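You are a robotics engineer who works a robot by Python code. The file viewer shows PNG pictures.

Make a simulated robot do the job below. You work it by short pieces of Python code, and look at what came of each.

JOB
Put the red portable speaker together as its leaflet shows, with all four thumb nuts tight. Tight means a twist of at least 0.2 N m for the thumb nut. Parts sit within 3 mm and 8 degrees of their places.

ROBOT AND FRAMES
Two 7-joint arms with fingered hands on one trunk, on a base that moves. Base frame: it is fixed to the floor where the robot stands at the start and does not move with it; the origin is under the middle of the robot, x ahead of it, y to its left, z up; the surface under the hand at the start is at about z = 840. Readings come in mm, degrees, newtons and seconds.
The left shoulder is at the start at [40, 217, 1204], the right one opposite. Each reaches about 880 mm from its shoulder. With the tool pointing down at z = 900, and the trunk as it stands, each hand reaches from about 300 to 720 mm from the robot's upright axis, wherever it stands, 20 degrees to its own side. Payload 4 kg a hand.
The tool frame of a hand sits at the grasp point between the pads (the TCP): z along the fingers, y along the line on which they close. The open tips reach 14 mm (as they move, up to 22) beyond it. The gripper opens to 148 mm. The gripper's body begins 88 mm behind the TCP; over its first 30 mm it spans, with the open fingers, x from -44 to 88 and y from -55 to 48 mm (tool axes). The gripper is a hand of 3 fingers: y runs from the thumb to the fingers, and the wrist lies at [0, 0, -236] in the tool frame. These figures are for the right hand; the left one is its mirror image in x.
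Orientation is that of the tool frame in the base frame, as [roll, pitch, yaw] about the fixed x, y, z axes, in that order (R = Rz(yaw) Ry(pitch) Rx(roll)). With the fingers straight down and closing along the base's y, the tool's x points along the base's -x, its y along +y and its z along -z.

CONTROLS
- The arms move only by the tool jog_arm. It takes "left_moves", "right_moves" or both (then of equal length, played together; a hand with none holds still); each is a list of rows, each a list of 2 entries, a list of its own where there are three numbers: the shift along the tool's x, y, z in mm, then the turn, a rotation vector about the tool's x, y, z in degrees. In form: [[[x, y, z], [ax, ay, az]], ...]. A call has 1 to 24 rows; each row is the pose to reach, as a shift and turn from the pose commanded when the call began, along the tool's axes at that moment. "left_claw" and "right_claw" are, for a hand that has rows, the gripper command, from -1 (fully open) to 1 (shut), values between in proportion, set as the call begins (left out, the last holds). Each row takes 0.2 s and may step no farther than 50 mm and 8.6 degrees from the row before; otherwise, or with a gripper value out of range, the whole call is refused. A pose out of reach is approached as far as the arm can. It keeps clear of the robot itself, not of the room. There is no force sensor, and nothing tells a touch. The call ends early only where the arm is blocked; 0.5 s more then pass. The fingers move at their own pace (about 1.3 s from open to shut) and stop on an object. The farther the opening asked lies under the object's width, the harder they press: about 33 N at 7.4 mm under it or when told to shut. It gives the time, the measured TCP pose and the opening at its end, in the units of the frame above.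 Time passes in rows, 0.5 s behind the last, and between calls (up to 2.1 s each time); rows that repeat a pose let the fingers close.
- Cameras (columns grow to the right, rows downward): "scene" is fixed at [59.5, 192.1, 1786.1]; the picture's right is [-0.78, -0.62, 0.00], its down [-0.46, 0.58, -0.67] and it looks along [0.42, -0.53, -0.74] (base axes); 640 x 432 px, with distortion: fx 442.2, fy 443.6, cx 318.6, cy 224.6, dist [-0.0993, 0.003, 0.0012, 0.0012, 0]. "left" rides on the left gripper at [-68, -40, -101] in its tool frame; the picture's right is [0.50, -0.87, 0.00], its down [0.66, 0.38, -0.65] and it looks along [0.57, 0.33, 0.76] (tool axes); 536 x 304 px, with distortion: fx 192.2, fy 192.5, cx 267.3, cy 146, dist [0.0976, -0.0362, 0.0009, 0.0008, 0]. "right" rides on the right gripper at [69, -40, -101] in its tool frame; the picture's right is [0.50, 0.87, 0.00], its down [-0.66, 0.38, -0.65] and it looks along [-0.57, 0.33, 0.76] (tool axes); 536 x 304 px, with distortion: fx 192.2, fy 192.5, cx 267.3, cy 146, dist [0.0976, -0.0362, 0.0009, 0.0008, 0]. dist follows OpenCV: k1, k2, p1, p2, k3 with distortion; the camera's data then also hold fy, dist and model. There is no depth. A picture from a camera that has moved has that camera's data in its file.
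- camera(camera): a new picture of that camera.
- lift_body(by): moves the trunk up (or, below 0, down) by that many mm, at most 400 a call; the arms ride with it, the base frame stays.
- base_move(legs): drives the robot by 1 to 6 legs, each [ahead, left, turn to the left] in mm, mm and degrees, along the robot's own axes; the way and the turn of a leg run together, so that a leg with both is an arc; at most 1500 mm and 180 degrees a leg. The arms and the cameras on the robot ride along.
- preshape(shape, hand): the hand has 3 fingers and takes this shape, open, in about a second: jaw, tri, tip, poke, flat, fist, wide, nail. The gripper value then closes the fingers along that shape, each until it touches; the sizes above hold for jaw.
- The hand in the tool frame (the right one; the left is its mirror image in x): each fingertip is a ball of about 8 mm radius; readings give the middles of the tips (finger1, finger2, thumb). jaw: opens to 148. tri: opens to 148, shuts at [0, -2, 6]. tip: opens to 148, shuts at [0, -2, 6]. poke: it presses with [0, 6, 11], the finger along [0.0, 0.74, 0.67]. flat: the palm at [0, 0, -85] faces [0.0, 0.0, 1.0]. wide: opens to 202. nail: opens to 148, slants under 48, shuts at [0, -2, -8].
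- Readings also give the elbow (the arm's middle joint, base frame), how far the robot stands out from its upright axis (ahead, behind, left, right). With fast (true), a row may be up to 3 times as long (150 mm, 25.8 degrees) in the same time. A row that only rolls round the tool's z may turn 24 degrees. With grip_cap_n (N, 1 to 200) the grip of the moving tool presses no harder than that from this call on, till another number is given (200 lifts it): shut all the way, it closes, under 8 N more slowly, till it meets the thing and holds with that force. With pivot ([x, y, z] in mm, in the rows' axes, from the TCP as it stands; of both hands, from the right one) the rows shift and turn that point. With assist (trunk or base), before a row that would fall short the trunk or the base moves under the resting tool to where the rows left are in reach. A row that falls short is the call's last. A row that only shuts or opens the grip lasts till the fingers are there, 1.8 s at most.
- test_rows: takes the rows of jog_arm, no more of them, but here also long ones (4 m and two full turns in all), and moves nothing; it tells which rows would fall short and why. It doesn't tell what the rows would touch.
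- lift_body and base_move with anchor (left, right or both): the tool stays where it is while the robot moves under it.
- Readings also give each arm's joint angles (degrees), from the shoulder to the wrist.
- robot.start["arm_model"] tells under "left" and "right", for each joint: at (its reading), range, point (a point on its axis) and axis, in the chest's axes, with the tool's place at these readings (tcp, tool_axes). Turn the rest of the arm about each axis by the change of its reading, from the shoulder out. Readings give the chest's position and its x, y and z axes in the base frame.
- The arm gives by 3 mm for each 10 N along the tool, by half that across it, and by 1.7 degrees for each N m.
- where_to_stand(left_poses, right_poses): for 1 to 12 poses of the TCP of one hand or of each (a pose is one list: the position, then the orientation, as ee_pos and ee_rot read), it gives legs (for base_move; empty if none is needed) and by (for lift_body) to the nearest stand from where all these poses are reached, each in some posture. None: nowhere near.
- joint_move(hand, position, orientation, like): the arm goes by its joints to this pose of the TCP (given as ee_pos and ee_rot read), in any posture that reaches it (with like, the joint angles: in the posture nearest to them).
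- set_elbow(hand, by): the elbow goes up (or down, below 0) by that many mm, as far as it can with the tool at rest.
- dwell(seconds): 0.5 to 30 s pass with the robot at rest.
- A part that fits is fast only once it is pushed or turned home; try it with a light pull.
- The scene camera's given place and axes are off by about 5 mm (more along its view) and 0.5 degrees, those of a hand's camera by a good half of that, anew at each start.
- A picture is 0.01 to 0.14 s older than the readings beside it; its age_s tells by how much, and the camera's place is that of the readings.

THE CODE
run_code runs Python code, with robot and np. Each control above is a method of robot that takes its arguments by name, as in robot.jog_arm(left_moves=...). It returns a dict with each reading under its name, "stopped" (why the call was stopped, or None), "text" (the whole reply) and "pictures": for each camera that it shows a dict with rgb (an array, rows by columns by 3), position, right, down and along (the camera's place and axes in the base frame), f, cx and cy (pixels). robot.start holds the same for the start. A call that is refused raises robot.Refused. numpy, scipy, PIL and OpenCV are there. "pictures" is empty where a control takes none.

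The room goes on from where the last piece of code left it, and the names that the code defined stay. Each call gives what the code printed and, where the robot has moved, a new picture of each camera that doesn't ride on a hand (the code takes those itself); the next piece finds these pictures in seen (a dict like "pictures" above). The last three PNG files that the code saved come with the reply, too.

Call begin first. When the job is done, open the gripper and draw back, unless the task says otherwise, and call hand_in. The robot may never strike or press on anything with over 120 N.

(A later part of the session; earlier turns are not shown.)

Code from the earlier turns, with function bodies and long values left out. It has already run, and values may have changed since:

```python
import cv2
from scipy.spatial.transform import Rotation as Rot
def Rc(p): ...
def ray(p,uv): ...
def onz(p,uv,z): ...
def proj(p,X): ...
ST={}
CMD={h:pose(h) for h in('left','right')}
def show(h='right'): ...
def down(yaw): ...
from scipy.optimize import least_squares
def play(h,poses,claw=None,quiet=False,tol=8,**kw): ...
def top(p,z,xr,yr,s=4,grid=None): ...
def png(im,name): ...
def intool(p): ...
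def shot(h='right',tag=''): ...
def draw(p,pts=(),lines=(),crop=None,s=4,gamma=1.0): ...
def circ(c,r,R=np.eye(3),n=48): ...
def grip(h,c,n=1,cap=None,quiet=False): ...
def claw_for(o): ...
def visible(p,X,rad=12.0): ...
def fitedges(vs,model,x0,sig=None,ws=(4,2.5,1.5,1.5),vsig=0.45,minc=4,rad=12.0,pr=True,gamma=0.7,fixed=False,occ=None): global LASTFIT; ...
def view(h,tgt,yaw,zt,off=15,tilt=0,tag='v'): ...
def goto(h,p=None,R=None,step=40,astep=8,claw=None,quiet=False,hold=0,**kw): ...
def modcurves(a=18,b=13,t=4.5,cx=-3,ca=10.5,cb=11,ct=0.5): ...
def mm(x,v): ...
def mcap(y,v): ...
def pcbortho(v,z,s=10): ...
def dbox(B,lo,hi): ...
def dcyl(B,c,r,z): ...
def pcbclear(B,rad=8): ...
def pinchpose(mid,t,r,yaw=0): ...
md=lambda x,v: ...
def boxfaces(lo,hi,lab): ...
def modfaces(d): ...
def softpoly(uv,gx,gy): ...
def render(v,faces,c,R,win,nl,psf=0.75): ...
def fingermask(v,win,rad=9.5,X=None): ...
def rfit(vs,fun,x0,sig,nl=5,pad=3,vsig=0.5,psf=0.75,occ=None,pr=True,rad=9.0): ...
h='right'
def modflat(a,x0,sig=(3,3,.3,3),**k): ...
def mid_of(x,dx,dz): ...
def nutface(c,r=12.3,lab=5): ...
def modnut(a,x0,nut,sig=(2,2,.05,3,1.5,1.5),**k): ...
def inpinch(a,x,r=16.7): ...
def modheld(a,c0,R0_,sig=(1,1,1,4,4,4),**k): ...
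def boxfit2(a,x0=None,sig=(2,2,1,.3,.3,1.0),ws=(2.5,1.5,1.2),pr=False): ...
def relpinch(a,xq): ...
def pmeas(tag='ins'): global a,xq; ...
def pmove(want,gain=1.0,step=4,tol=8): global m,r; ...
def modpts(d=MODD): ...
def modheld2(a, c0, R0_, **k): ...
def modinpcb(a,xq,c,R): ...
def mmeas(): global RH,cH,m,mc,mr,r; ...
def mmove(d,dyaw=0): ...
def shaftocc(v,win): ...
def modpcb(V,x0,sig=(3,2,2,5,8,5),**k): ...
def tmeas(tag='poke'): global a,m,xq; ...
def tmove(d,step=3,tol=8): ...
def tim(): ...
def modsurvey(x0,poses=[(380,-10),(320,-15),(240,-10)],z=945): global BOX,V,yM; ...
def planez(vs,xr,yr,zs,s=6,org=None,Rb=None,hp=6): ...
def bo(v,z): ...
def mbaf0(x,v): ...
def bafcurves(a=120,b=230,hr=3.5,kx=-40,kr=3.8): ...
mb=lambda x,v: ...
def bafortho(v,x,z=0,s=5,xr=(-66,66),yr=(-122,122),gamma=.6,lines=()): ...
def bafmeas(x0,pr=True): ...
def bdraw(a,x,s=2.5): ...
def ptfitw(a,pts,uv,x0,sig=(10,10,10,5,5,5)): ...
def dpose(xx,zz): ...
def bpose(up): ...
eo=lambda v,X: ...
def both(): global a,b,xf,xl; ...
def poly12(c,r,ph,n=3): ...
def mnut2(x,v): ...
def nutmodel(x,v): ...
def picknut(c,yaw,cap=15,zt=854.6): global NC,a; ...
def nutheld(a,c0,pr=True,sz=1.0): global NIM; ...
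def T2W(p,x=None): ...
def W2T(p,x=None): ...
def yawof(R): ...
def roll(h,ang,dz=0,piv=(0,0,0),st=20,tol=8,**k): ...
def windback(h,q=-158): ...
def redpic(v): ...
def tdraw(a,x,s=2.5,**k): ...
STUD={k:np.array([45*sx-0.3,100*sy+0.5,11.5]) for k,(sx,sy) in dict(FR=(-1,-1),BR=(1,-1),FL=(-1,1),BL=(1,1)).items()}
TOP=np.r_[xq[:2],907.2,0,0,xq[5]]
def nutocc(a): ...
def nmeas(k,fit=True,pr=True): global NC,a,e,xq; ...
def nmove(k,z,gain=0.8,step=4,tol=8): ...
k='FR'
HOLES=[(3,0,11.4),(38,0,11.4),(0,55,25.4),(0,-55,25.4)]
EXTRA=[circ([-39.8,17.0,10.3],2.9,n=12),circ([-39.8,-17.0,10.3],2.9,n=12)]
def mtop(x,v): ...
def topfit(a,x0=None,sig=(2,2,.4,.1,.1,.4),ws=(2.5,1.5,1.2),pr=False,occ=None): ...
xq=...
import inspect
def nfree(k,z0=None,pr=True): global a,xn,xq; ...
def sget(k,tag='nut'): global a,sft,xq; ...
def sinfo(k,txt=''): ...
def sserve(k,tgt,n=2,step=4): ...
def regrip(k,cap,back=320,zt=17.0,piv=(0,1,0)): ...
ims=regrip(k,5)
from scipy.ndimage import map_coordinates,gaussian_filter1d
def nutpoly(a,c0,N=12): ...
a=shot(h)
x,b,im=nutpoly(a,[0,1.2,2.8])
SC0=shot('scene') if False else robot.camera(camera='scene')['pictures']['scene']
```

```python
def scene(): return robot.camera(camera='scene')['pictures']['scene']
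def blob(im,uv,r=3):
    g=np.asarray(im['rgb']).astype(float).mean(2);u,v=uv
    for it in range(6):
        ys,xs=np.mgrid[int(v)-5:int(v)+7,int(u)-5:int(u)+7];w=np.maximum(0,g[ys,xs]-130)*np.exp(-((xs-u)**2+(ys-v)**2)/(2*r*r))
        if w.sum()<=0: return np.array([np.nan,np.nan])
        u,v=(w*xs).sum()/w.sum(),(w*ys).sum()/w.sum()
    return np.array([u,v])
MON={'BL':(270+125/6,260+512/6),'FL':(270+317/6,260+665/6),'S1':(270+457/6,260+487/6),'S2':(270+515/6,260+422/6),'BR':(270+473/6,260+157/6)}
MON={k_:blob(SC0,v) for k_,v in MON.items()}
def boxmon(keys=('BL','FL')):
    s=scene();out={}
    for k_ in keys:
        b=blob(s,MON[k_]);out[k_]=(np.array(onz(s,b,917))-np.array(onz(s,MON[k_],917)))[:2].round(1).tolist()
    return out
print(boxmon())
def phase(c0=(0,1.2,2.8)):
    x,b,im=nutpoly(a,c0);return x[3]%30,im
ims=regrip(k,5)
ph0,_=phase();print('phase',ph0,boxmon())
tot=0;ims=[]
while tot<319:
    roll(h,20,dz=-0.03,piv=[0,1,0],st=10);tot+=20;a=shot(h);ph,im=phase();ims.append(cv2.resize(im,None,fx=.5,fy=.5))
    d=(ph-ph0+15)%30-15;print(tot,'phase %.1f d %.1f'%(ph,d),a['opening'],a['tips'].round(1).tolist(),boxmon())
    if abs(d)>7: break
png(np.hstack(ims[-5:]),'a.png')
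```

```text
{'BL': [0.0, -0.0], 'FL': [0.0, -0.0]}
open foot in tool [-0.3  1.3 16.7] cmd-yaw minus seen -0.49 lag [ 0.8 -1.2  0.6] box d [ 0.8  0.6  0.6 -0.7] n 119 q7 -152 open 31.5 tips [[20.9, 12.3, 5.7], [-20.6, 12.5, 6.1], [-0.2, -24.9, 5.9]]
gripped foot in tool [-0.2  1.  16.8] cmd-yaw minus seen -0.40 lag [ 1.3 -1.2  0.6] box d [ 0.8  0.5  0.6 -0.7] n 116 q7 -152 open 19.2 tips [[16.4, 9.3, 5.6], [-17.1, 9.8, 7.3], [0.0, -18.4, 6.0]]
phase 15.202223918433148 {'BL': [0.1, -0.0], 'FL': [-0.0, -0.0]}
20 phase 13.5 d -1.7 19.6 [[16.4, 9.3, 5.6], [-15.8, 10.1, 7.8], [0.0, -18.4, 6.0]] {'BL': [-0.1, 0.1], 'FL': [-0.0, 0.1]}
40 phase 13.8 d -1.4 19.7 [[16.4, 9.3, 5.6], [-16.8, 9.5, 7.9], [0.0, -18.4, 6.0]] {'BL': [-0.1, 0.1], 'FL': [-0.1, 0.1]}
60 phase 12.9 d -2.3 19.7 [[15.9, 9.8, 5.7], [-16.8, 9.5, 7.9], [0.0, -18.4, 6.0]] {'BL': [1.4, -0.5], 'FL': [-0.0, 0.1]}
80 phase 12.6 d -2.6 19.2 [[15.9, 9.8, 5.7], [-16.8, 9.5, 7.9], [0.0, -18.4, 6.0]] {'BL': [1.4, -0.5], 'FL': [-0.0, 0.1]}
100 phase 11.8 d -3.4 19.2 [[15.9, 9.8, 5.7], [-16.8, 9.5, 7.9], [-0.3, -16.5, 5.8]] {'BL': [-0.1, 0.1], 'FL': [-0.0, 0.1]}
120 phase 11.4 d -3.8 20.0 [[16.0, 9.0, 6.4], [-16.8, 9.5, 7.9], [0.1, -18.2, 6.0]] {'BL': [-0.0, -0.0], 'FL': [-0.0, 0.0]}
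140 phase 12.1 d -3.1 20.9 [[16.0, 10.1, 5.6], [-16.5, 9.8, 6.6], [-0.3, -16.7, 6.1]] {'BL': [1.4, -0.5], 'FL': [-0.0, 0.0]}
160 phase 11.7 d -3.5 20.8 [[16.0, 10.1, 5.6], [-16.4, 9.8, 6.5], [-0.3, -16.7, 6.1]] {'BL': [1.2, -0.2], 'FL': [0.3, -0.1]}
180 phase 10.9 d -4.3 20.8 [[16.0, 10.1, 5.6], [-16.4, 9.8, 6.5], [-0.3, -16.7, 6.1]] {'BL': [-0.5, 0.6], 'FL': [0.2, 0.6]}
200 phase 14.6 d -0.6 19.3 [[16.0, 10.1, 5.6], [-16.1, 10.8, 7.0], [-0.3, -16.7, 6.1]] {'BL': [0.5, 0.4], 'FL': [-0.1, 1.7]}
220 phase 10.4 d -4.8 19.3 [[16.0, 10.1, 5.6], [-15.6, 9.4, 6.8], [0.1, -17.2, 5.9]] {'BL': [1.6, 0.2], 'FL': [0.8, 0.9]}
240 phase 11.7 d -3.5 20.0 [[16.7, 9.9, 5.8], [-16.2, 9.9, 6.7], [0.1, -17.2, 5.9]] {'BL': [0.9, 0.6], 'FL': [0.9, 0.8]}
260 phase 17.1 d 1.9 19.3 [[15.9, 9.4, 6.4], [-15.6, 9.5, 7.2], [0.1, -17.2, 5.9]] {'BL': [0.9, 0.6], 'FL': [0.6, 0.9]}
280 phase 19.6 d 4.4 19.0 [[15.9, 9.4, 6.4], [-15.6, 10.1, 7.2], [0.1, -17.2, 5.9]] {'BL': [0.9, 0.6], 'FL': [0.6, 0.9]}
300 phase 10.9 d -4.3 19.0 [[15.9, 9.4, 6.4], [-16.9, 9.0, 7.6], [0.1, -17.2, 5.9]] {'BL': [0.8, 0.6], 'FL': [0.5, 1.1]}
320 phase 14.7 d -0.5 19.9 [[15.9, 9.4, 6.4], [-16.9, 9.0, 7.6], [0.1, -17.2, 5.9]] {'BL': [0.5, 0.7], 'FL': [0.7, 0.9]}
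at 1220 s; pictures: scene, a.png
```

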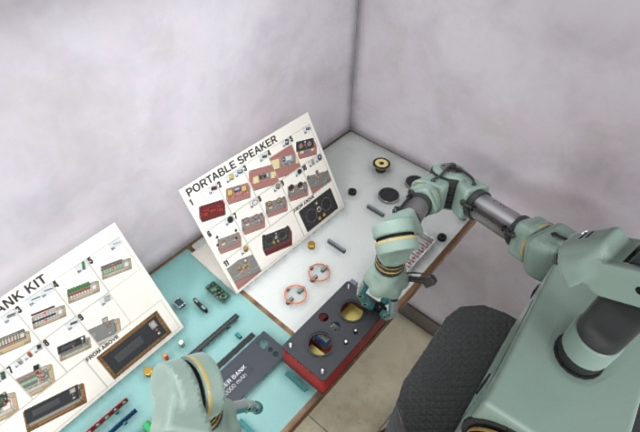

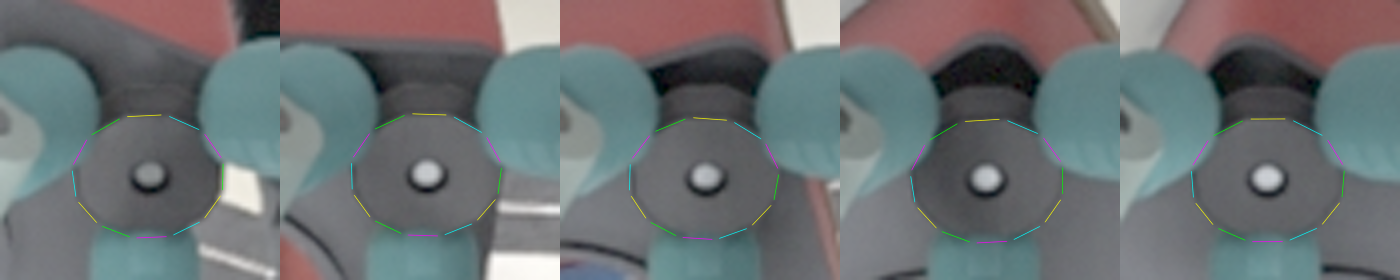

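```python
def phase(c0=(0,1.2,3.3),img=True):
    pt=intool(a)
    x,_=fitedges([pt],lambda x,v:[circ(x[:3],3.25,n=16),circ(x[:3],13.0,n=36)],c0,sig=(2,2,.05),ws=(3,2,1.5),rad=8.5,pr=False,minc=2.5,gamma=.5)
    th=np.radians(np.arange(0,360,2.));rs=np.arange(11,15.01,.05);U=np.c_[np.cos(th),np.sin(th),0*th]
    X=x+U[:,None]*rs[None,:,None];uv=proj(pt,X.reshape(-1,3)).reshape(len(th),len(rs),2)
    IM=255*(np.asarray(a['rgb'])/255.)**.5
    prof=np.stack([map_coordinates(IM[...,c],[uv[...,1],uv[...,0]],order=3) for c in range(3)],-1)
    g=np.linalg.norm(gaussian_filter1d(prof,5,axis=1,order=1,mode='nearest'),axis=2)*20
    ok=visible(pt,x+U*13,8.5)&visible(pt,x+U*14.5,8.5);j=g[:,12:-12].argmax(1)+12;r=rs[j];w=np.minimum(g[np.arange(len(j)),j],15)*ok*(j>12)*(j<len(rs)-13)
    r=np.where(w>2,r,13);w=w*(w>2)
    from scipy.ndimage import gaussian_filter1d as gf
    rl=gf(r*w,6,mode='wrap')/(gf(w,6,mode='wrap')+1e-6);d=np.clip(r-rl,-.4,.4)
    z=(w*d*np.exp(12j*th)).sum()/w.sum();ph=np.degrees(np.angle(z))/12%30
    L=np.array([x+13.3*np.array([np.cos(t),np.sin(t),0]) for t in np.radians(ph+30*np.arange(12))])
    return ph,abs(z),draw(pt,pts=x+(L-x)*1.15,crop=(233,85,303,155),s=4,gamma=.5)
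print(phase()[:2])
ims=regrip(k,5)
ph0,q,im=phase();print('phase',ph0,q,boxmon())
tot=0;ims=[im];php=ph0;slip=0
while tot<319:
    roll(h,10,dz=-0.01,piv=[0,1,0],st=10);tot+=10;a=shot(h);ph,q,im=phase();ims.append(im)
    d=(ph-php+20)%30-20;php=ph;slip+=d;print(tot,'phase %.1f (%.2f) d %.1f slip %.1f'%(ph,q,d,slip),a['opening'],boxmon(('FL',)))
    if slip<-25: break
png(np.hstack(ims[-5:]),'a.png')
```

```text
(np.float64(15.365588156858111), np.float64(0.024421702327197457))
open foot in tool [-0.4  1.1 17.1] cmd-yaw minus seen -0.42 lag [ 1.2 -1.2  0.8] box d [ 1.1  0.9 -0.3 -0.7] n 117 q7 -152 open 32.8 tips [[21.0, 12.5, 6.4], [-20.3, 11.9, 5.3], [0.8, -24.1, 6.5]]
gripped foot in tool [-0.5  1.  17.1] cmd-yaw minus seen -0.36 lag [ 1.3 -1.1  0.6] box d [ 1.1  0.9 -0.4 -0.6] n 120 q7 -152 open 22.1 tips [[16.0, 9.3, 5.8], [-18.2, 9.9, 7.1], [-0.4, -19.1, 5.6]]
phase 3.924712315303949 0.047922297730672345 {'BL': [0.4, 0.6], 'FL': [0.8, 0.7]}
10 phase 29.0 (0.07) d -4.9 slip -4.9 22.0 {'FL': [0.7, 0.8]}
20 phase 0.7 (0.09) d 1.7 slip -3.3 21.9 {'FL': [0.5, 1.1]}
30 phase 0.5 (0.10) d -0.2 slip -3.4 21.9 {'FL': [0.7, 0.8]}
40 phase 0.1 (0.04) d -0.4 slip -3.8 21.9 {'FL': [0.7, 0.8]}
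50 phase 0.4 (0.05) d 0.3 slip -3.6 21.9 {'FL': [0.4, 1.2]}
60 phase 1.8 (0.09) d 1.4 slip -2.1 22.1 {'FL': [0.4, 1.2]}
70 phase 0.3 (0.10) d -1.5 slip -3.7 21.8 {'FL': [0.5, 1.1]}
80 phase 1.0 (0.11) d 0.8 slip -2.9 22.8 {'FL': [0.5, 1.2]}
90 phase 1.2 (0.11) d 0.1 slip -2.7 22.0 {'FL': [0.6, 1.0]}
100 phase 28.6 (0.11) d -2.6 slip -5.3 21.9 {'FL': [0.5, 1.0]}
110 phase 29.5 (0.09) d 0.9 slip -4.4 22.2 {'FL': [0.5, 1.0]}
120 phase 28.0 (0.06) d -1.5 slip -5.9 21.0 {'FL': [0.7, 0.8]}
130 phase 26.8 (0.08) d -1.2 slip -7.1 21.1 {'FL': [0.6, 0.9]}
140 phase 24.9 (0.04) d -1.9 slip -9.0 21.4 {'FL': [0.6, 0.9]}
150 phase 21.3 (0.05) d -3.6 slip -12.6 21.6 {'FL': [0.6, 0.9]}
160 phase 11.6 (0.02) d -9.7 slip -22.3 21.7 {'FL': [0.6, 1.2]}
170 phase 2.0 (0.01) d -9.5 slip -31.9 22.1 {'FL': [0.5, 1.8]}
at 1242 s; pictures: scene, a.png
```

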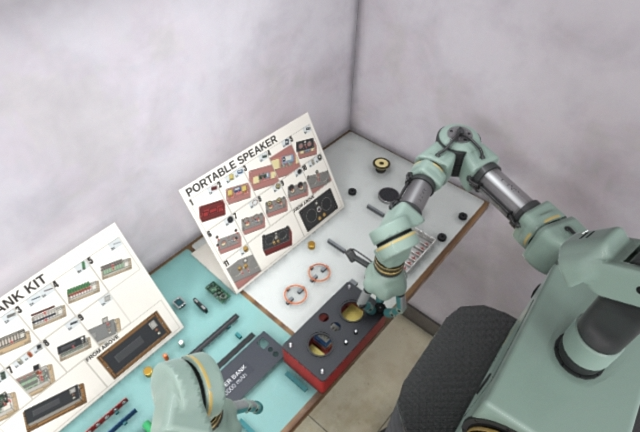

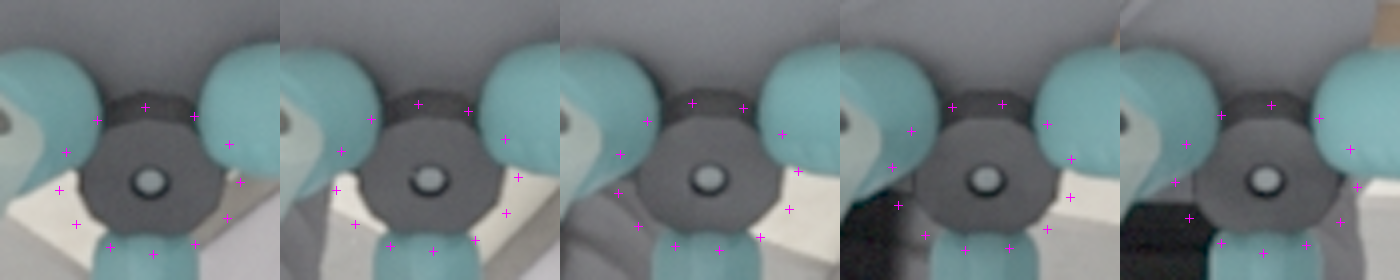

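```python
def rect_nut(c=(0,1.2,3.3),S=20,s=8,gamma=.5):
    pt=intool(a);g=np.arange(-S,S,1/s);X,Y=np.meshgrid(g,g);P=np.c_[c[0]+X.ravel(),c[1]+Y.ravel(),np.full(X.size,c[2])]
    uv=proj(pt,P).reshape(len(g),len(g),2).astype(np.float32)
    im=(255*(np.asarray(a['rgb'])/255.)**gamma).astype(np.uint8)
    o=cv2.remap(im,uv[...,0],uv[...,1],cv2.INTER_CUBIC)
    return np.clip((o.astype(float)-60)*2.0,0,255).astype(np.uint8)
ims=[rect_nut()]
for j in range(7):
    roll(h,15,dz=0,piv=[0,1,0],st=15);tot+=15;a=shot(h);ph,q,im=phase();ims.append(rect_nut());print(tot,round(ph,1),round(q,2),boxmon(('FL',)),a['tips'].round(1).tolist())
png(np.vstack([np.hstack(ims[:4]),np.hstack(ims[4:])]),'a.png')
```

```text
185 7.3 0.07 {'FL': [1.5, 1.3]} [[16.1, 9.6, 6.3], [-17.4, 10.5, 5.8], [-0.2, -17.7, 5.2]]
200 5.1 0.07 {'FL': [1.6, 1.2]} [[16.2, 7.8, 6.2], [-17.4, 10.5, 5.8], [-0.2, -17.7, 5.2]]
215 29.6 0.09 {'FL': [1.5, 1.4]} [[16.2, 7.8, 6.2], [-17.4, 10.5, 5.8], [-0.2, -17.7, 5.2]]
230 11.2 0.08 {'FL': [1.2, 1.9]} [[17.7, 7.4, 6.5], [-18.3, 9.7, 6.4], [0.2, -18.0, 5.3]]
245 29.3 0.07 {'FL': [1.3, 1.7]} [[16.9, 7.7, 5.7], [-17.7, 8.4, 5.9], [0.2, -16.8, 6.2]]
260 25.8 0.02 {'FL': [1.1, 2.3]} [[18.1, 5.5, 6.6], [-16.7, 10.3, 6.2], [0.2, -16.8, 6.2]]
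275 3.0 0.03 {'FL': [1.2, 2.0]} [[17.4, 7.1, 6.3], [-15.9, 11.8, 5.9], [-0.7, -17.5, 6.4]]
at 1246 s; pictures: scene, a.png
```

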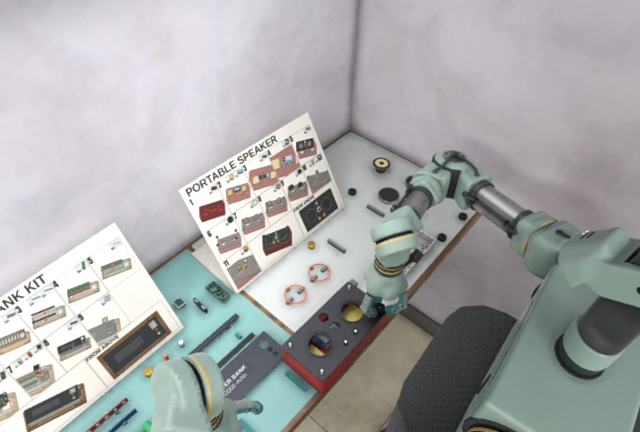

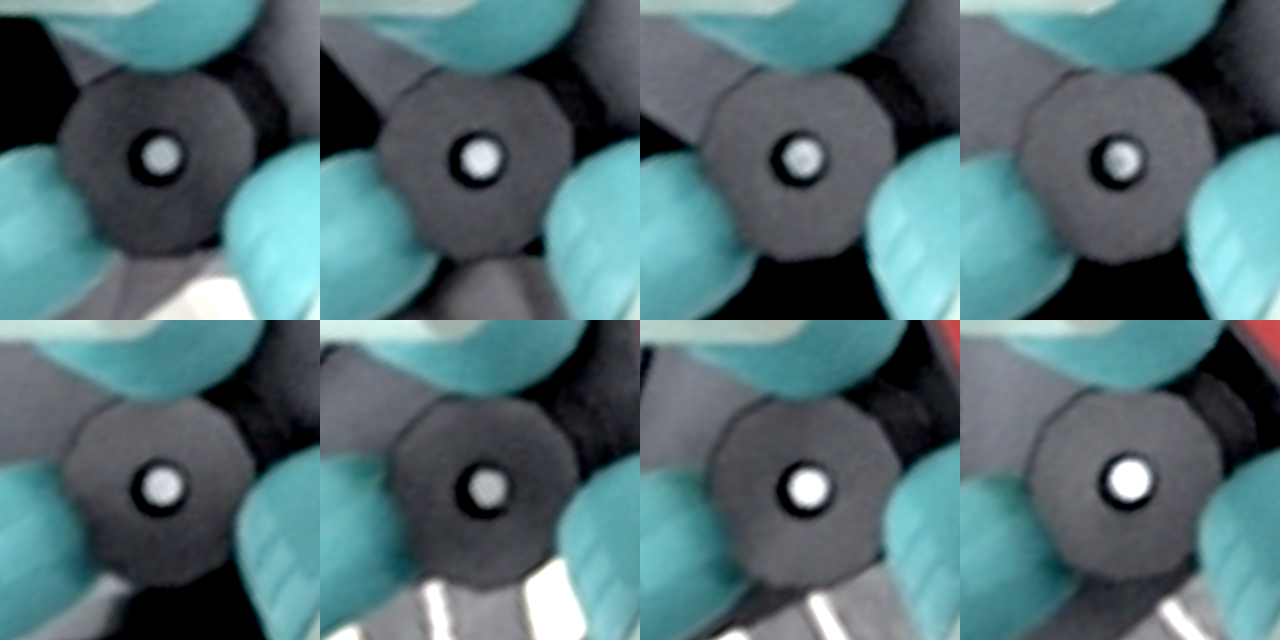

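```python
def rel_yaw(k,n=1):
    s=sget(k);return (yawof(a['tR'])-xq[5]+180)%360-180,s,LASTFIT['n'],LASTFIT['sd'][5]
y1=rel_yaw(k);print(y1,ST[h+'_joint angles'],ST[h+'_ee_rot']);A1=a
grip(h,claw_for(33),n=3,quiet=True)
y2=rel_yaw(k);print(y2,ST[h+'_joint angles'],ST[h+'_ee_rot']);A2=a
print('springback',y2[0]-y1[0],'torque',-(y2[0]-y1[0])/1.7,boxmon(('FL','BL')),xq-TOP)
png(np.vstack([draw(A1,s=2),draw(A2,s=2)]),'a.png')
```

```text
(np.float64(-131.40020550363607), array([-0.6,  1.6, 18. ]), np.int64(115), np.float64(0.08419054501283994)) [80.7, 29.8, -81.2, 129.3, -136.0, 122.1, 101.5] [-179.8, -0.1, -134.8]
(np.float64(-131.63625040557693), array([ 1. ,  2.4, 17.7]), np.int64(102), np.float64(0.09013918162909285)) [80.7, 29.7, -81.2, 129.2, -136.1, 122.1, 101.6] [-179.6, -0.2, -135.0]
springback -0.2360449019408577 torque 0.1388499423181516 {'FL': [1.2, 2.0], 'BL': [4.1, -0.2]} [ 0.2  1.9 -0.9  0.1 -0.  -1.2]
at 1248 s; pictures: scene, a.png
```

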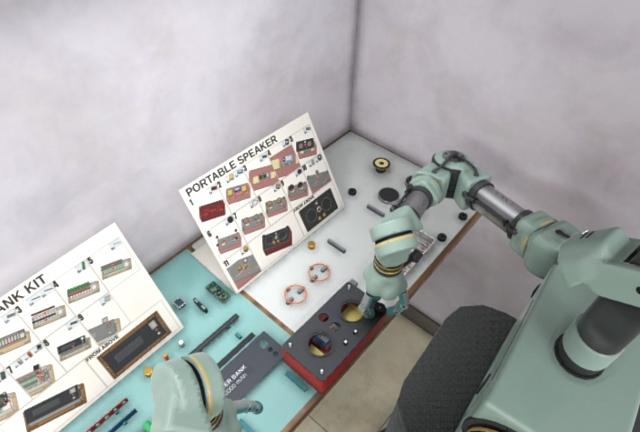

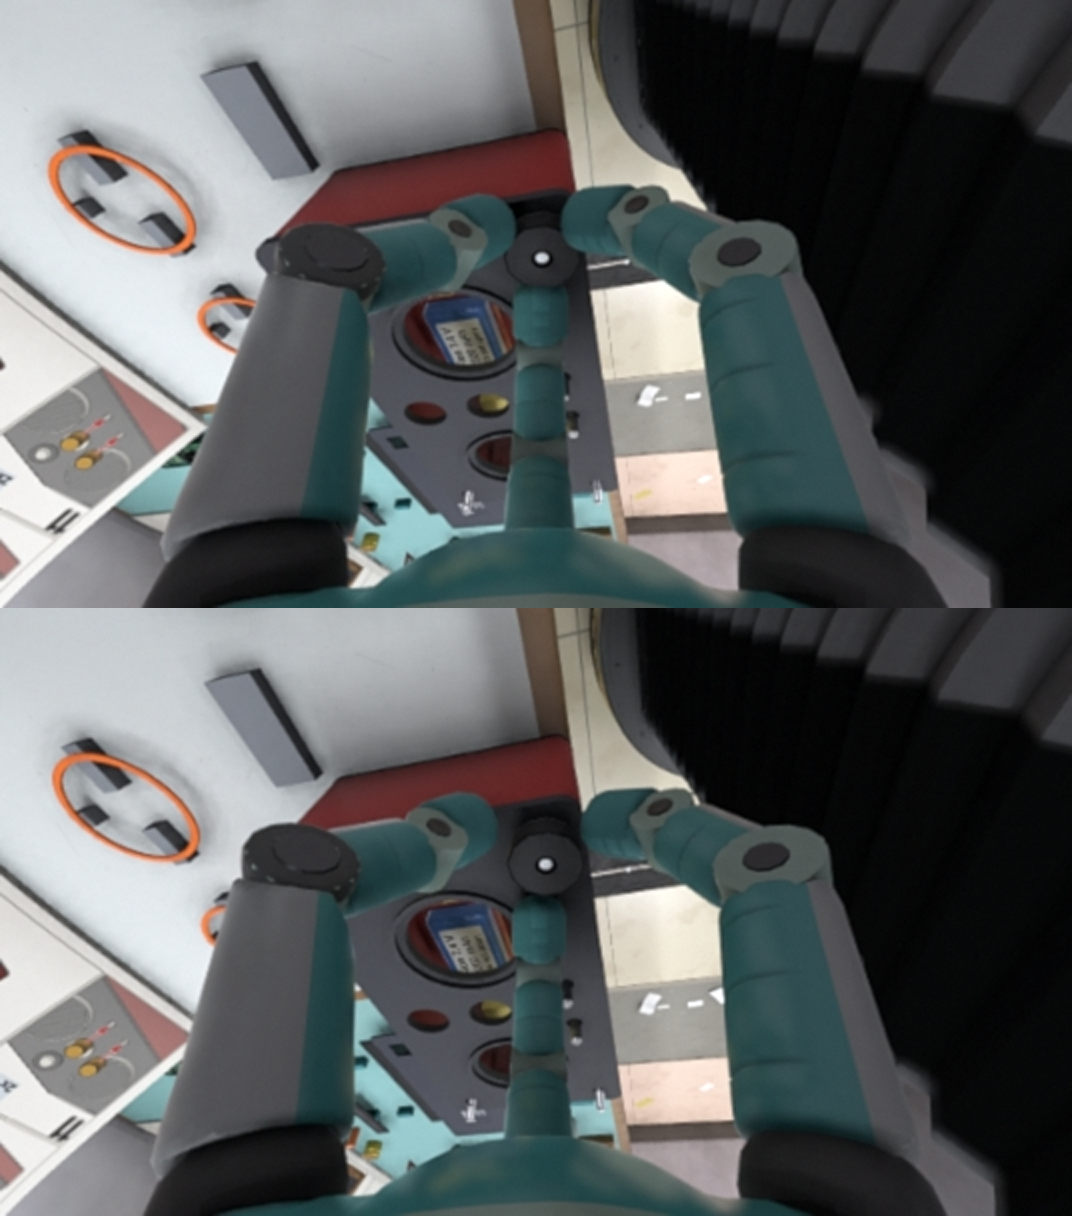

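```python
roll(h,-45,piv=[0,1,0],st=15)
sserve(k,[0,1,16.8],n=3)
i1=sinfo(k,'open')
grip(h,1,n=3,cap=6,quiet=True);grip(h,1,n=2,cap=15,quiet=True)
sinfo(k,'gripped');ph,q,im=phase();print(round(ph,1),round(q,2));m0=boxmon(('FL',));print(m0)
ims=[rect_nut()]
for j in range(7):
    roll(h,7,dz=0,piv=[0,1,0],st=7);sinfo(k);ph,q,im=phase();ims.append(rect_nut());m=boxmon(('FL',));print('   ',7*j+7,round(ph,1),round(q,2),m)
    if np.linalg.norm(np.array(m['FL'])-m0['FL'])>2.5: break
png(np.vstack([np.hstack((ims+[0*ims[0]]*8)[:4]),np.hstack((ims+[0*ims[0]]*8)[4:8])]),'a.png')
```

```text
open foot in tool [-0.8  1.3 16.9] cmd-yaw minus seen -1.17 lag [1.8 0.1 0.1] box d [ 0.4  1.6 -0.2 -1.5] n 118 q7 63 open 32.6 tips [[22.4, 12.3, 6.4], [-21.8, 11.8, 5.7], [0.0, -24.5, 6.1]]
gripped foot in tool [-0.3  1.3 17.6] cmd-yaw minus seen -1.15 lag [ 1.2 -0.1  1.1] box d [-0.3  0.9  0.2 -1.5] n 118 q7 63 open 21.1 tips [[15.3, 9.1, 6.5], [-17.1, 9.6, 5.8], [0.6, -16.5, 5.3]]
14.9 0.02
{'FL': [1.3, 1.8]}
 foot in tool [-0.2  1.4 17.6] cmd-yaw minus seen -1.50 lag [ 1.9 -0.8  0.6] box d [ 0.4  0.1 -0.  -1.5] n 137 q7 69 open 21.0 tips [[16.0, 7.1, 5.8], [-16.2, 10.2, 6.4], [0.6, -16.5, 5.3]]
    7 10.0 0.04 {'FL': [1.4, 1.6]}
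 foot in tool [ 0.3  1.1 17.5] cmd-yaw minus seen -1.63 lag [1.4 0.4 0.5] box d [-0.   1.   0.  -1.4] n 140 q7 75 open 20.6 tips [[16.0, 7.1, 5.8], [-15.1, 11.2, 6.1], [0.6, -16.5, 5.3]]
    14 8.5 0.06 {'FL': [1.4, 1.6]}
 foot in tool [-0.1  1.  18.1] cmd-yaw minus seen -1.45 lag [1.7 0.2 0.7] box d [ 0.5  1.2 -0.3 -1.4] n 158 q7 81 open 20.6 tips [[16.0, 7.1, 5.8], [-15.4, 9.7, 6.0], [0.6, -16.5, 5.3]]
    21 7.7 0.04 {'FL': [1.6, 1.4]}
 foot in tool [-0.3  0.9 18.4] cmd-yaw minus seen -1.51 lag [1.  0.3 0.6] box d [-0.1  1.4 -0.8 -1.3] n 147 q7 87 open 20.6 tips [[15.2, 8.2, 5.0], [-15.7, 9.2, 6.4], [0.6, -16.5, 5.3]]
    28 8.9 0.07 {'FL': [1.5, 1.7]}
 foot in tool [-0.6  1.1 18.6] cmd-yaw minus seen -1.67 lag [ 1.5 -0.8  0.8] box d [ 0.3  0.6 -0.7 -1.3] n 138 q7 93 open 20.6 tips [[15.2, 8.2, 5.0], [-15.7, 9.2, 6.4], [0.6, -16.5, 5.3]]
    35 17.1 0.05 {'FL': [1.6, 1.5]}
 foot in tool [-0.6  1.2 18.3] cmd-yaw minus seen -1.78 lag [1.6 0.2 0.9] box d [ 0.3  1.7 -0.2 -1.3] n 152 q7 99 open 20.6 tips [[15.2, 8.2, 5.0], [-15.7, 9.2, 6.4], [0.6, -16.5, 5.3]]
    42 10.9 0.06 {'FL': [1.6, 1.5]}
 foot in tool [-0.3  0.3 17.5] cmd-yaw minus seen -1.09 lag [1.8 0.  0.4] box d [ 0.2  1.1 -0.1 -0.8] n 96 q7 105 open 20.8 tips [[15.2, 8.2, 5.0], [-15.7, 9.2, 6.4], [0.6, -16.5, 5.3]]
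    49 9.5 0.02 {'FL': [1.6, 1.5]}
at 1258 s; pictures: scene, a.png
```

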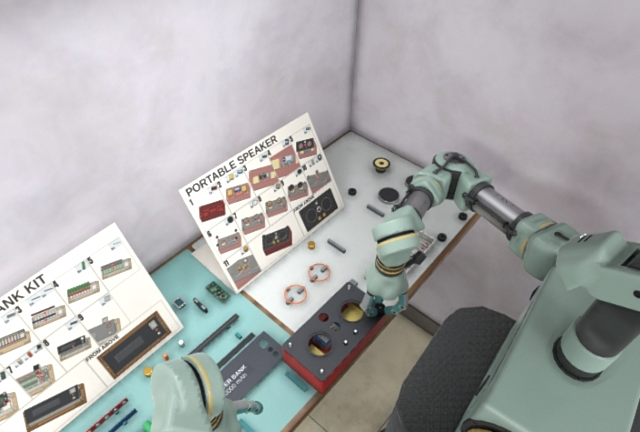

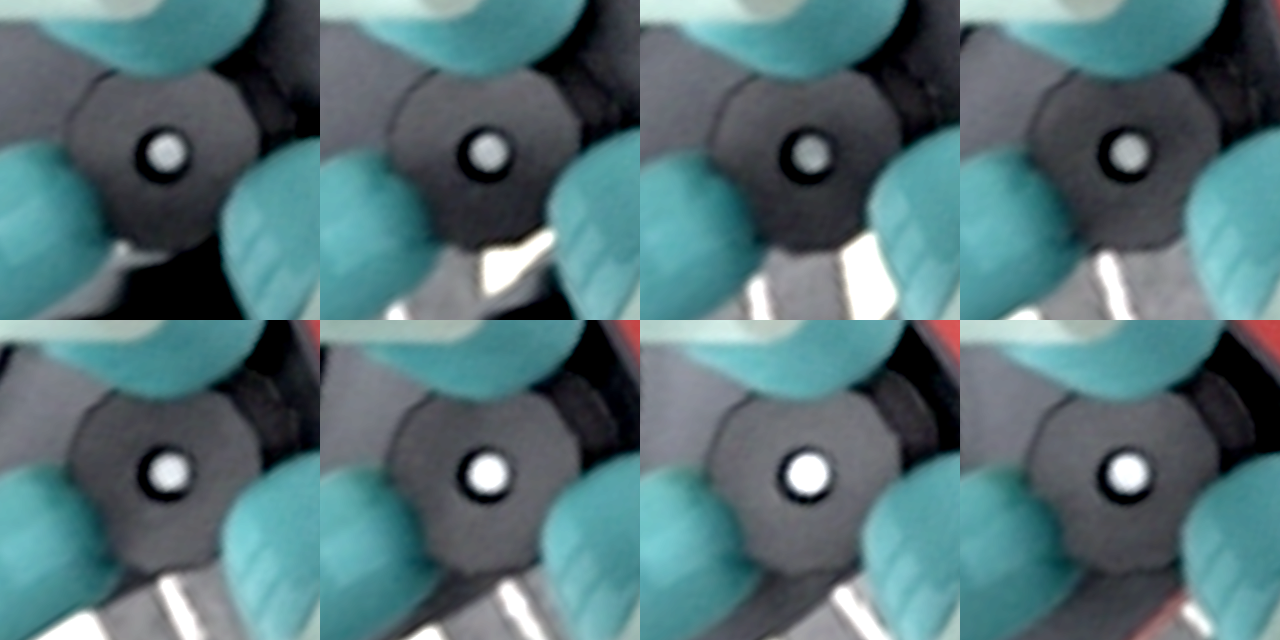

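```python
def camrot(A1,A2):
    """hand's rotation (deg, tool axes) and shift between two pictures, from background flow"""
    g1,g2=[cv2.cvtColor((255*(np.asarray(A['rgb'])/255.)**.6).astype(np.uint8),cv2.COLOR_RGB2GRAY) for A in(A1,A2)]
    p=cv2.goodFeaturesToTrack(g1,400,0.01,5).reshape(-1,2)
    q,st,_=cv2.calcOpticalFlowPyrLK(g1,g2,p,None,winSize=(11,11),maxLevel=1);pb,st2,_=cv2.calcOpticalFlowPyrLK(g2,g1,q,None,winSize=(11,11),maxLevel=1)
    ok=(st.ravel()>0)&(np.linalg.norm(pb-p,axis=1)<.15)&(p[:,0]>6)&(p[:,0]<530)&(p[:,1]>6)&(p[:,1]<298);p,q=p[ok].astype(float),q[ok].astype(float)
    d=ray(A1,p);o=A1['position'];X=np.full((len(p),3),np.nan)
    for i in range(len(p)):
        c=[]
        if d[i,2]<-.02:
            Y=o+d[i]*(TOP[2]-o[2])/d[i,2];b=W2T(Y,TOP)
            if abs(b[0])<60 and abs(b[1])<115: c.append(Y)
            Y=o+d[i]*(841-o[2])/d[i,2]
            if Y[0]>265.6+0.0578*(Y[1]+200) and Y[0]<600: c.append(Y)
        X[i]=c[0] if c else o+d[i]*(450 if d[i,0]>0 else 900)
    ok=visible(A1,X,16)&visible(A2,X,16)&(p[:,1]<255)&(np.linalg.norm(X[:,:2]-A1['tp'][:2],axis=1)>20);p,q,X=p[ok],q[ok],X[ok]
    R1=Rc(A1)
    def f(z):
        dR=A1['tR']@Rot.from_rotvec(np.radians(z[:3])).as_matrix()@A1['tR'].T
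        Xb=(X-A1['tp']-A1['tR']@z[3:])@dR+A1['tp']
        return np.r_[(proj(A1,Xb)-q).ravel()/.15,z[:3]/2,z[3:]/3]
    r=least_squares(f,np.zeros(6),loss='cauchy');sd=np.sqrt(np.diag(np.linalg.inv(r.jac.T@r.jac)))
    return r.x,sd,len(p),np.median(np.abs(r.fun))*.15
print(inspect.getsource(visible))
print([np.round(v,2).tolist() for v in camrot(A1,A2)])
ims=[]
for j in range(4):
    roll(h,7,dz=0,piv=[0,1,0],st=7);sinfo(k);ph,q,im=phase();ims.append(rect_nut());m=boxmon(('FL',));print('   ',7*j+7,round(ph,1),round(q,2),m)
    if np.linalg.norm(np.array(m['FL'])-m0['FL'])>2.5: break
y1=rel_yaw(k);A1=a
grip(h,claw_for(33),n=3,quiet=True)
y2=rel_yaw(k);A2=a
print('springback',y2[0]-y1[0],y1[2:],y2[2:],[np.round(v,2).tolist() for v in camrot(A1,A2)],boxmon(('FL',)))
png(np.hstack(ims),'a.png')
```

```text
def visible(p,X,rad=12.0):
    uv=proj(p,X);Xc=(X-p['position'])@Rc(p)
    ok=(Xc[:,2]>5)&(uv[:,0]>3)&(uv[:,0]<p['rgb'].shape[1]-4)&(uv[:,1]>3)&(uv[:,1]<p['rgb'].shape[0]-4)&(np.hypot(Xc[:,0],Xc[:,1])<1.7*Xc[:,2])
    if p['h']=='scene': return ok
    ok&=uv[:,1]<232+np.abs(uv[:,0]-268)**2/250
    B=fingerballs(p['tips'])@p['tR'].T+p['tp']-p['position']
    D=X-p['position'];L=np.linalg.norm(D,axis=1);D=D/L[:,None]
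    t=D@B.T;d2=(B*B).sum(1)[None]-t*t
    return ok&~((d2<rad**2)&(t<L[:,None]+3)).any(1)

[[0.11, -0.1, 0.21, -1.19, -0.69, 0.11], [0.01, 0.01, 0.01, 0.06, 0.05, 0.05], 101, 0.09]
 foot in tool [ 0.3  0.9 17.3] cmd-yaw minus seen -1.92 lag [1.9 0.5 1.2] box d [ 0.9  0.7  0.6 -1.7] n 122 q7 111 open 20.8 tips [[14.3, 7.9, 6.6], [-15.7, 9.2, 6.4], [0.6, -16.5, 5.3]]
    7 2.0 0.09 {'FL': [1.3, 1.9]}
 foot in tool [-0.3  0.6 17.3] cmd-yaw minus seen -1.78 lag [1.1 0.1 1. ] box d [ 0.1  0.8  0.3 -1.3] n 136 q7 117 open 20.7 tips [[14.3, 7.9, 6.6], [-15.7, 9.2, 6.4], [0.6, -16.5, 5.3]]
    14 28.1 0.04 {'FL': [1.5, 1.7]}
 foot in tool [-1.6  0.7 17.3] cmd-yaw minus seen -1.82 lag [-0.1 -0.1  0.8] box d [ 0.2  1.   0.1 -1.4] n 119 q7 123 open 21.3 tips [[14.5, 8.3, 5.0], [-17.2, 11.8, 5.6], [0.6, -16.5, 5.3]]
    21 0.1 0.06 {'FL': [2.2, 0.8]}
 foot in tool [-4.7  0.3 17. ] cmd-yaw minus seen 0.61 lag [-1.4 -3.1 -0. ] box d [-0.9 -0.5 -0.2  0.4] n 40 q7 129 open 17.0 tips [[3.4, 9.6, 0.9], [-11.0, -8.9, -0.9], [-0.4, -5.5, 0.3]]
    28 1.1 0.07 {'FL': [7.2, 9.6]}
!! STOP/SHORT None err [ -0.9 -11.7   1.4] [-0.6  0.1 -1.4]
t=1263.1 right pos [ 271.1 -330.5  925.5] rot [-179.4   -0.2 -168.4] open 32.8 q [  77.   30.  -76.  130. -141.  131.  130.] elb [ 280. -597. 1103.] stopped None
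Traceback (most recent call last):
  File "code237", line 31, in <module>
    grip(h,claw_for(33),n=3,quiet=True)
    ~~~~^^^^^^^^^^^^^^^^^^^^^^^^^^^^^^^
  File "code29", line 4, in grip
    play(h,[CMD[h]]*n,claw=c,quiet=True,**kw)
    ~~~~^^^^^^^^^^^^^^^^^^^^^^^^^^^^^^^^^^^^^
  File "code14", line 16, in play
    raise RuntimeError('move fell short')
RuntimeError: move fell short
at 1263 s; pictures: scene
```

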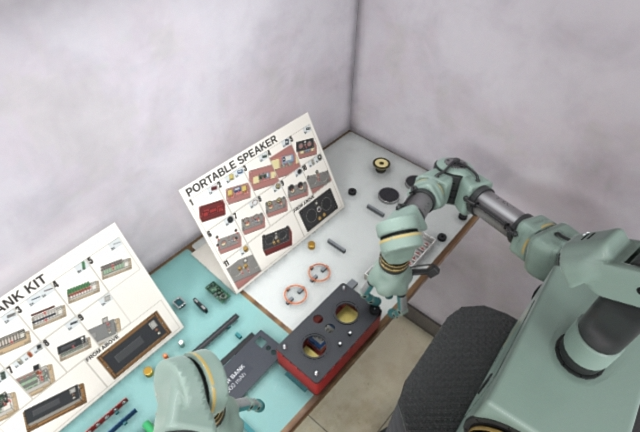

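```python
a=shot(h);i1=draw(a,s=2);print(a['tips'])
png(np.vstack([draw(A1,s=2),i1]),'a.png')
s=scene();png(np.hstack([draw(SC0,crop=(200,250,430,420),s=3),draw(s,crop=(200,250,430,420),s=3)]),'b.png')
```

```text
[[ 21.   11.8   5.6]
 [-16.1   1.9   1. ]
 [ -0.1 -24.5   6.3]]
at 1263 s; pictures: a.png, b.png
```

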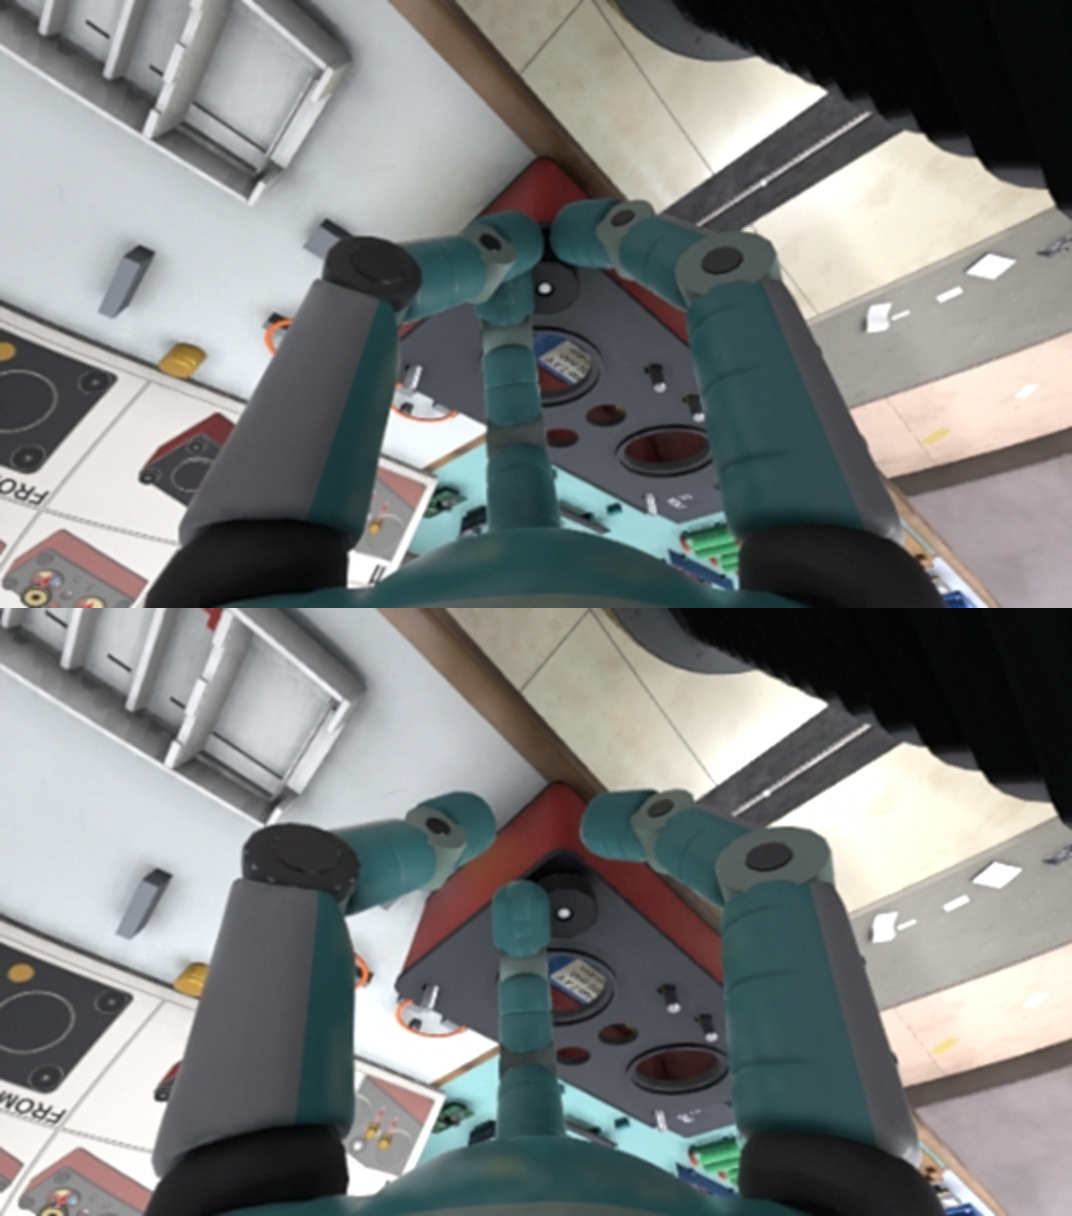

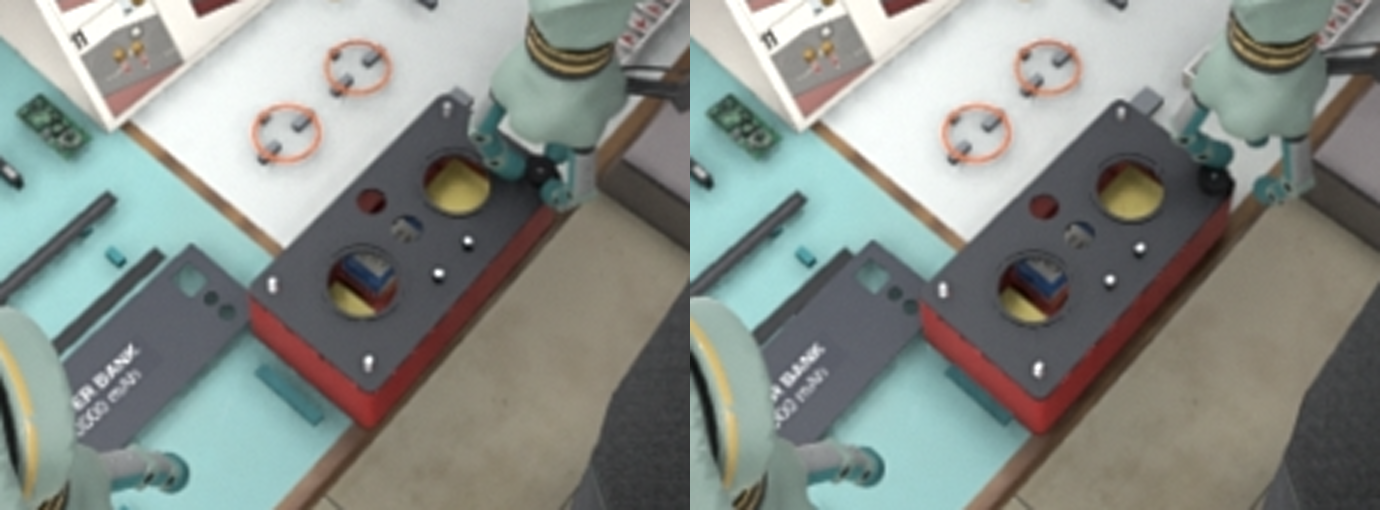

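```python
goto(h,CMD[h][0]+[0,0,10],step=4,quiet=True);grip(h,claw_for(50),n=2);goto(h,CMD[h][0]+[0,0,40],step=15)
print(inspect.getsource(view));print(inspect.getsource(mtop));print(HOLES,len(EXTRA));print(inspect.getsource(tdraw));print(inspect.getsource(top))
a=shot(h);xq=fitedges([a,redpic(a)],mtop,TOP+[7,13,0,0,0,-1],sig=(6,6,.5,.1,.1,2),ws=(7,4,2.5,1.5,1.2),minc=3,fixed=True)[0]
print(xq-TOP);png(draw(a,lines=mtop(xq,a),s=2),'a.png')
```

```text
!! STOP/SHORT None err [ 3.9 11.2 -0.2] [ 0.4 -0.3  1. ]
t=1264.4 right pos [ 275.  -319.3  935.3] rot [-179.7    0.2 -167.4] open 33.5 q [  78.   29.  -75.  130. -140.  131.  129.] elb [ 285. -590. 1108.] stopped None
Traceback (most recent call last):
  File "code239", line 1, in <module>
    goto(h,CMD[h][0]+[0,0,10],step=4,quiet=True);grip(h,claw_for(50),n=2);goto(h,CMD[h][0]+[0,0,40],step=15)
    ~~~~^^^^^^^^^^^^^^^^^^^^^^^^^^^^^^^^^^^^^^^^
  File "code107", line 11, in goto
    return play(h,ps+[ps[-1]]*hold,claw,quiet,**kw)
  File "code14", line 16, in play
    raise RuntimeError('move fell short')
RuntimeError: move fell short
at 1264 s; pictures: scene
```

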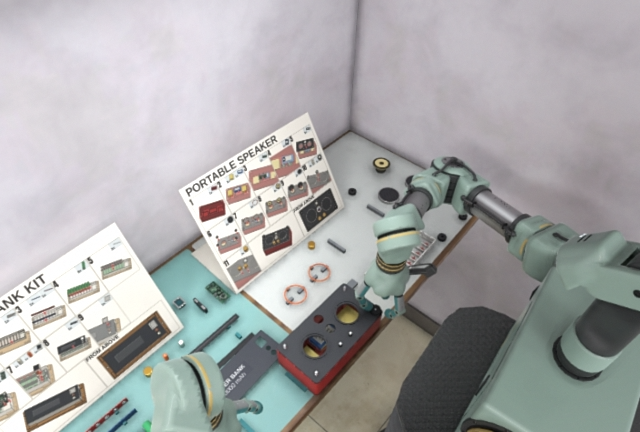

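```python
goto(h,CMD[h][0]+[0,0,12],step=5,quiet=True);grip(h,claw_for(50),n=2);goto(h,CMD[h][0]+[0,0,30],down(yawof(CMD[h][1])),step=15)
print(HOLES,len(EXTRA))
a=shot(h);xq=fitedges([a,redpic(a)],mtop,TOP+[7,13,0,0,0,-1],sig=(6,6,.5,.1,.1,2),ws=(7,4,2.5,1.5,1.2),minc=3,fixed=True)[0]
print(xq-TOP);png(draw(a,lines=mtop(xq,a),s=2),'a.png')
```

```text
right jaw claw 0.324 open 50.0 [[28.0, 15.4, 5.8], [-28.1, 16.2, 6.1], [-0.3, -31.8, 5.6]]
t=1267.6 right pos [ 274.8 -318.7  976.9] rot [ 179.9   -0.1 -167.4] open 50.0 q [  83.   29.  -71.  129. -135.  134.  128.] elb [ 289. -589. 1136.] stopped None
[(3, 0, 11.4), (38, 0, 11.4), (0, 55, 25.4), (0, -55, 25.4)] 2
fit [ 331.22 -209.66  906.8    -0.09    0.11   -3.9 ] sd [0.12 0.13 0.17 0.06 0.08 0.08] n 169 med px 0.20
[ 6.7 12.5 -0.4 -0.1  0.1 -1.7]
at 1268 s; pictures: scene, a.png
```

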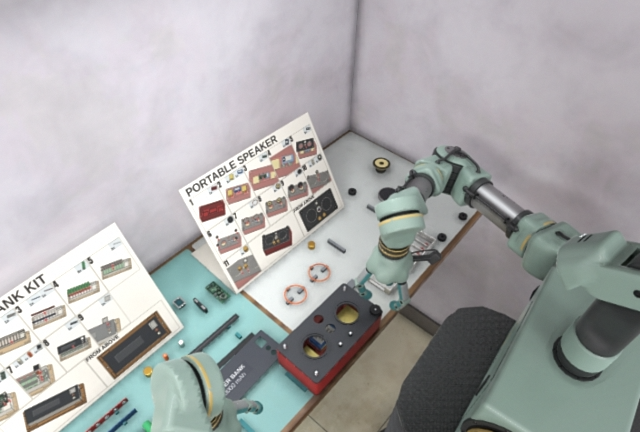

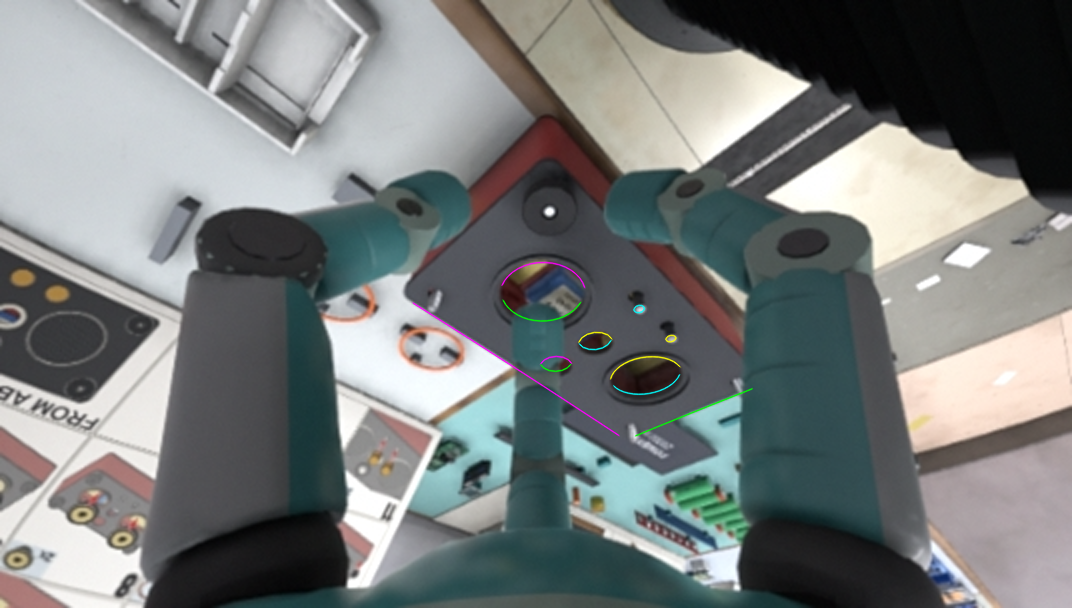

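```python
TOP=np.array([331.2,-209.7,907.1,0,0,-3.9])
k='FR';S=T2W(STUD[k]*[1,1,0],TOP)
grip(h,claw_for(36),n=2,quiet=True)
goto(h,S+[0,0,45],down(-92),quiet=True,step=15)
sserve(k,[0,1,40],n=2,step=8);sserve(k,[0,1,24],n=2,step=8);sserve(k,[0,1,16.3],n=3)
i1=sinfo(k,'open');A0=a;r0=rect_nut()
def twist(k,ang,cap=15,st=5,maxdef=3.2):
    global A1,A2,Ag
    grip(h,1,n=3,cap=6,quiet=True);grip(h,1,n=2,cap=cap,quiet=True)
    sinfo(k,'gripped');Ag=a;ims=[rect_nut()];t0=np.array(a['tips']);done=0
    while done<ang-1e-6:
        d=min(st,ang-done);roll(h,d,piv=[0,1,0],st=st);done+=d;sinfo(k,str(done));ims.append(rect_nut())
        df=np.linalg.norm(np.array(a['tips'])-t0,axis=1)
        if df.max()>maxdef: print('deflection',df.round(1));break
    A1=a;y1=(yawof(a['tR'])-xq[5]+180)%360-180
    grip(h,claw_for(34),n=3,quiet=True,tol=20) if False else play(h,[CMD[h]]*3,claw=claw_for(34),quiet=True,tol=20)
    y2=rel_yaw(k);A2=a;c=camrot(A1,A2);ims.append(rect_nut())
    print('turned',done,'springback box-fit %.2f flow'%(y1-y2[0]),c[0].round(2),'n',c[2],'-> N m %.2f'%(c[0][2]/1.7))
    return ims
ims=twist(k,10)
png(np.hstack([r0]+ims),'a.png')
```

```text
open foot in tool [-0.2  1.4 16.3] cmd-yaw minus seen -0.11 lag [-0.6  0.  -0.9] box d [ 0.7 -1.1  0.2 -0. ] n 121 q7 64 open 35.5 tips [[22.3, 12.0, 5.8], [-22.8, 13.3, 5.7], [0.3, -25.8, 6.2]]
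gripped foot in tool [-0.4  1.5 15.9] cmd-yaw minus seen -0.20 lag [-0.9  0.3 -0.5] box d [ 0.4 -0.7  0.6 -0.1] n 115 q7 64 open 21.8 tips [[15.2, 7.8, 5.5], [-16.9, 10.0, 4.4], [-0.6, -17.5, 5.7]]
5 foot in tool [-0.8  1.8 16.4] cmd-yaw minus seen -0.61 lag [-0.5  0.6 -0.5] box d [ 0.7 -0.   0.5 -0.2] n 130 q7 68 open 21.8 tips [[16.2, 6.8, 5.9], [-16.9, 10.0, 4.4], [-0.6, -17.5, 5.7]]
10 foot in tool [-0.5  1.8 16. ] cmd-yaw minus seen -0.63 lag [-2.4  0.5 -0.4] box d [-0.9 -0.5  0.6 -0.3] n 142 q7 72 open 21.8 tips [[16.2, 6.8, 5.9], [-16.9, 10.0, 4.4], [0.2, -16.1, 5.0]]
turned 10 springback box-fit 0.14 flow [-0.  -0.   0.2 -0.5 -0.3 -0.9] n 137 -> N m 0.13
at 1281 s; pictures: scene, a.png
```

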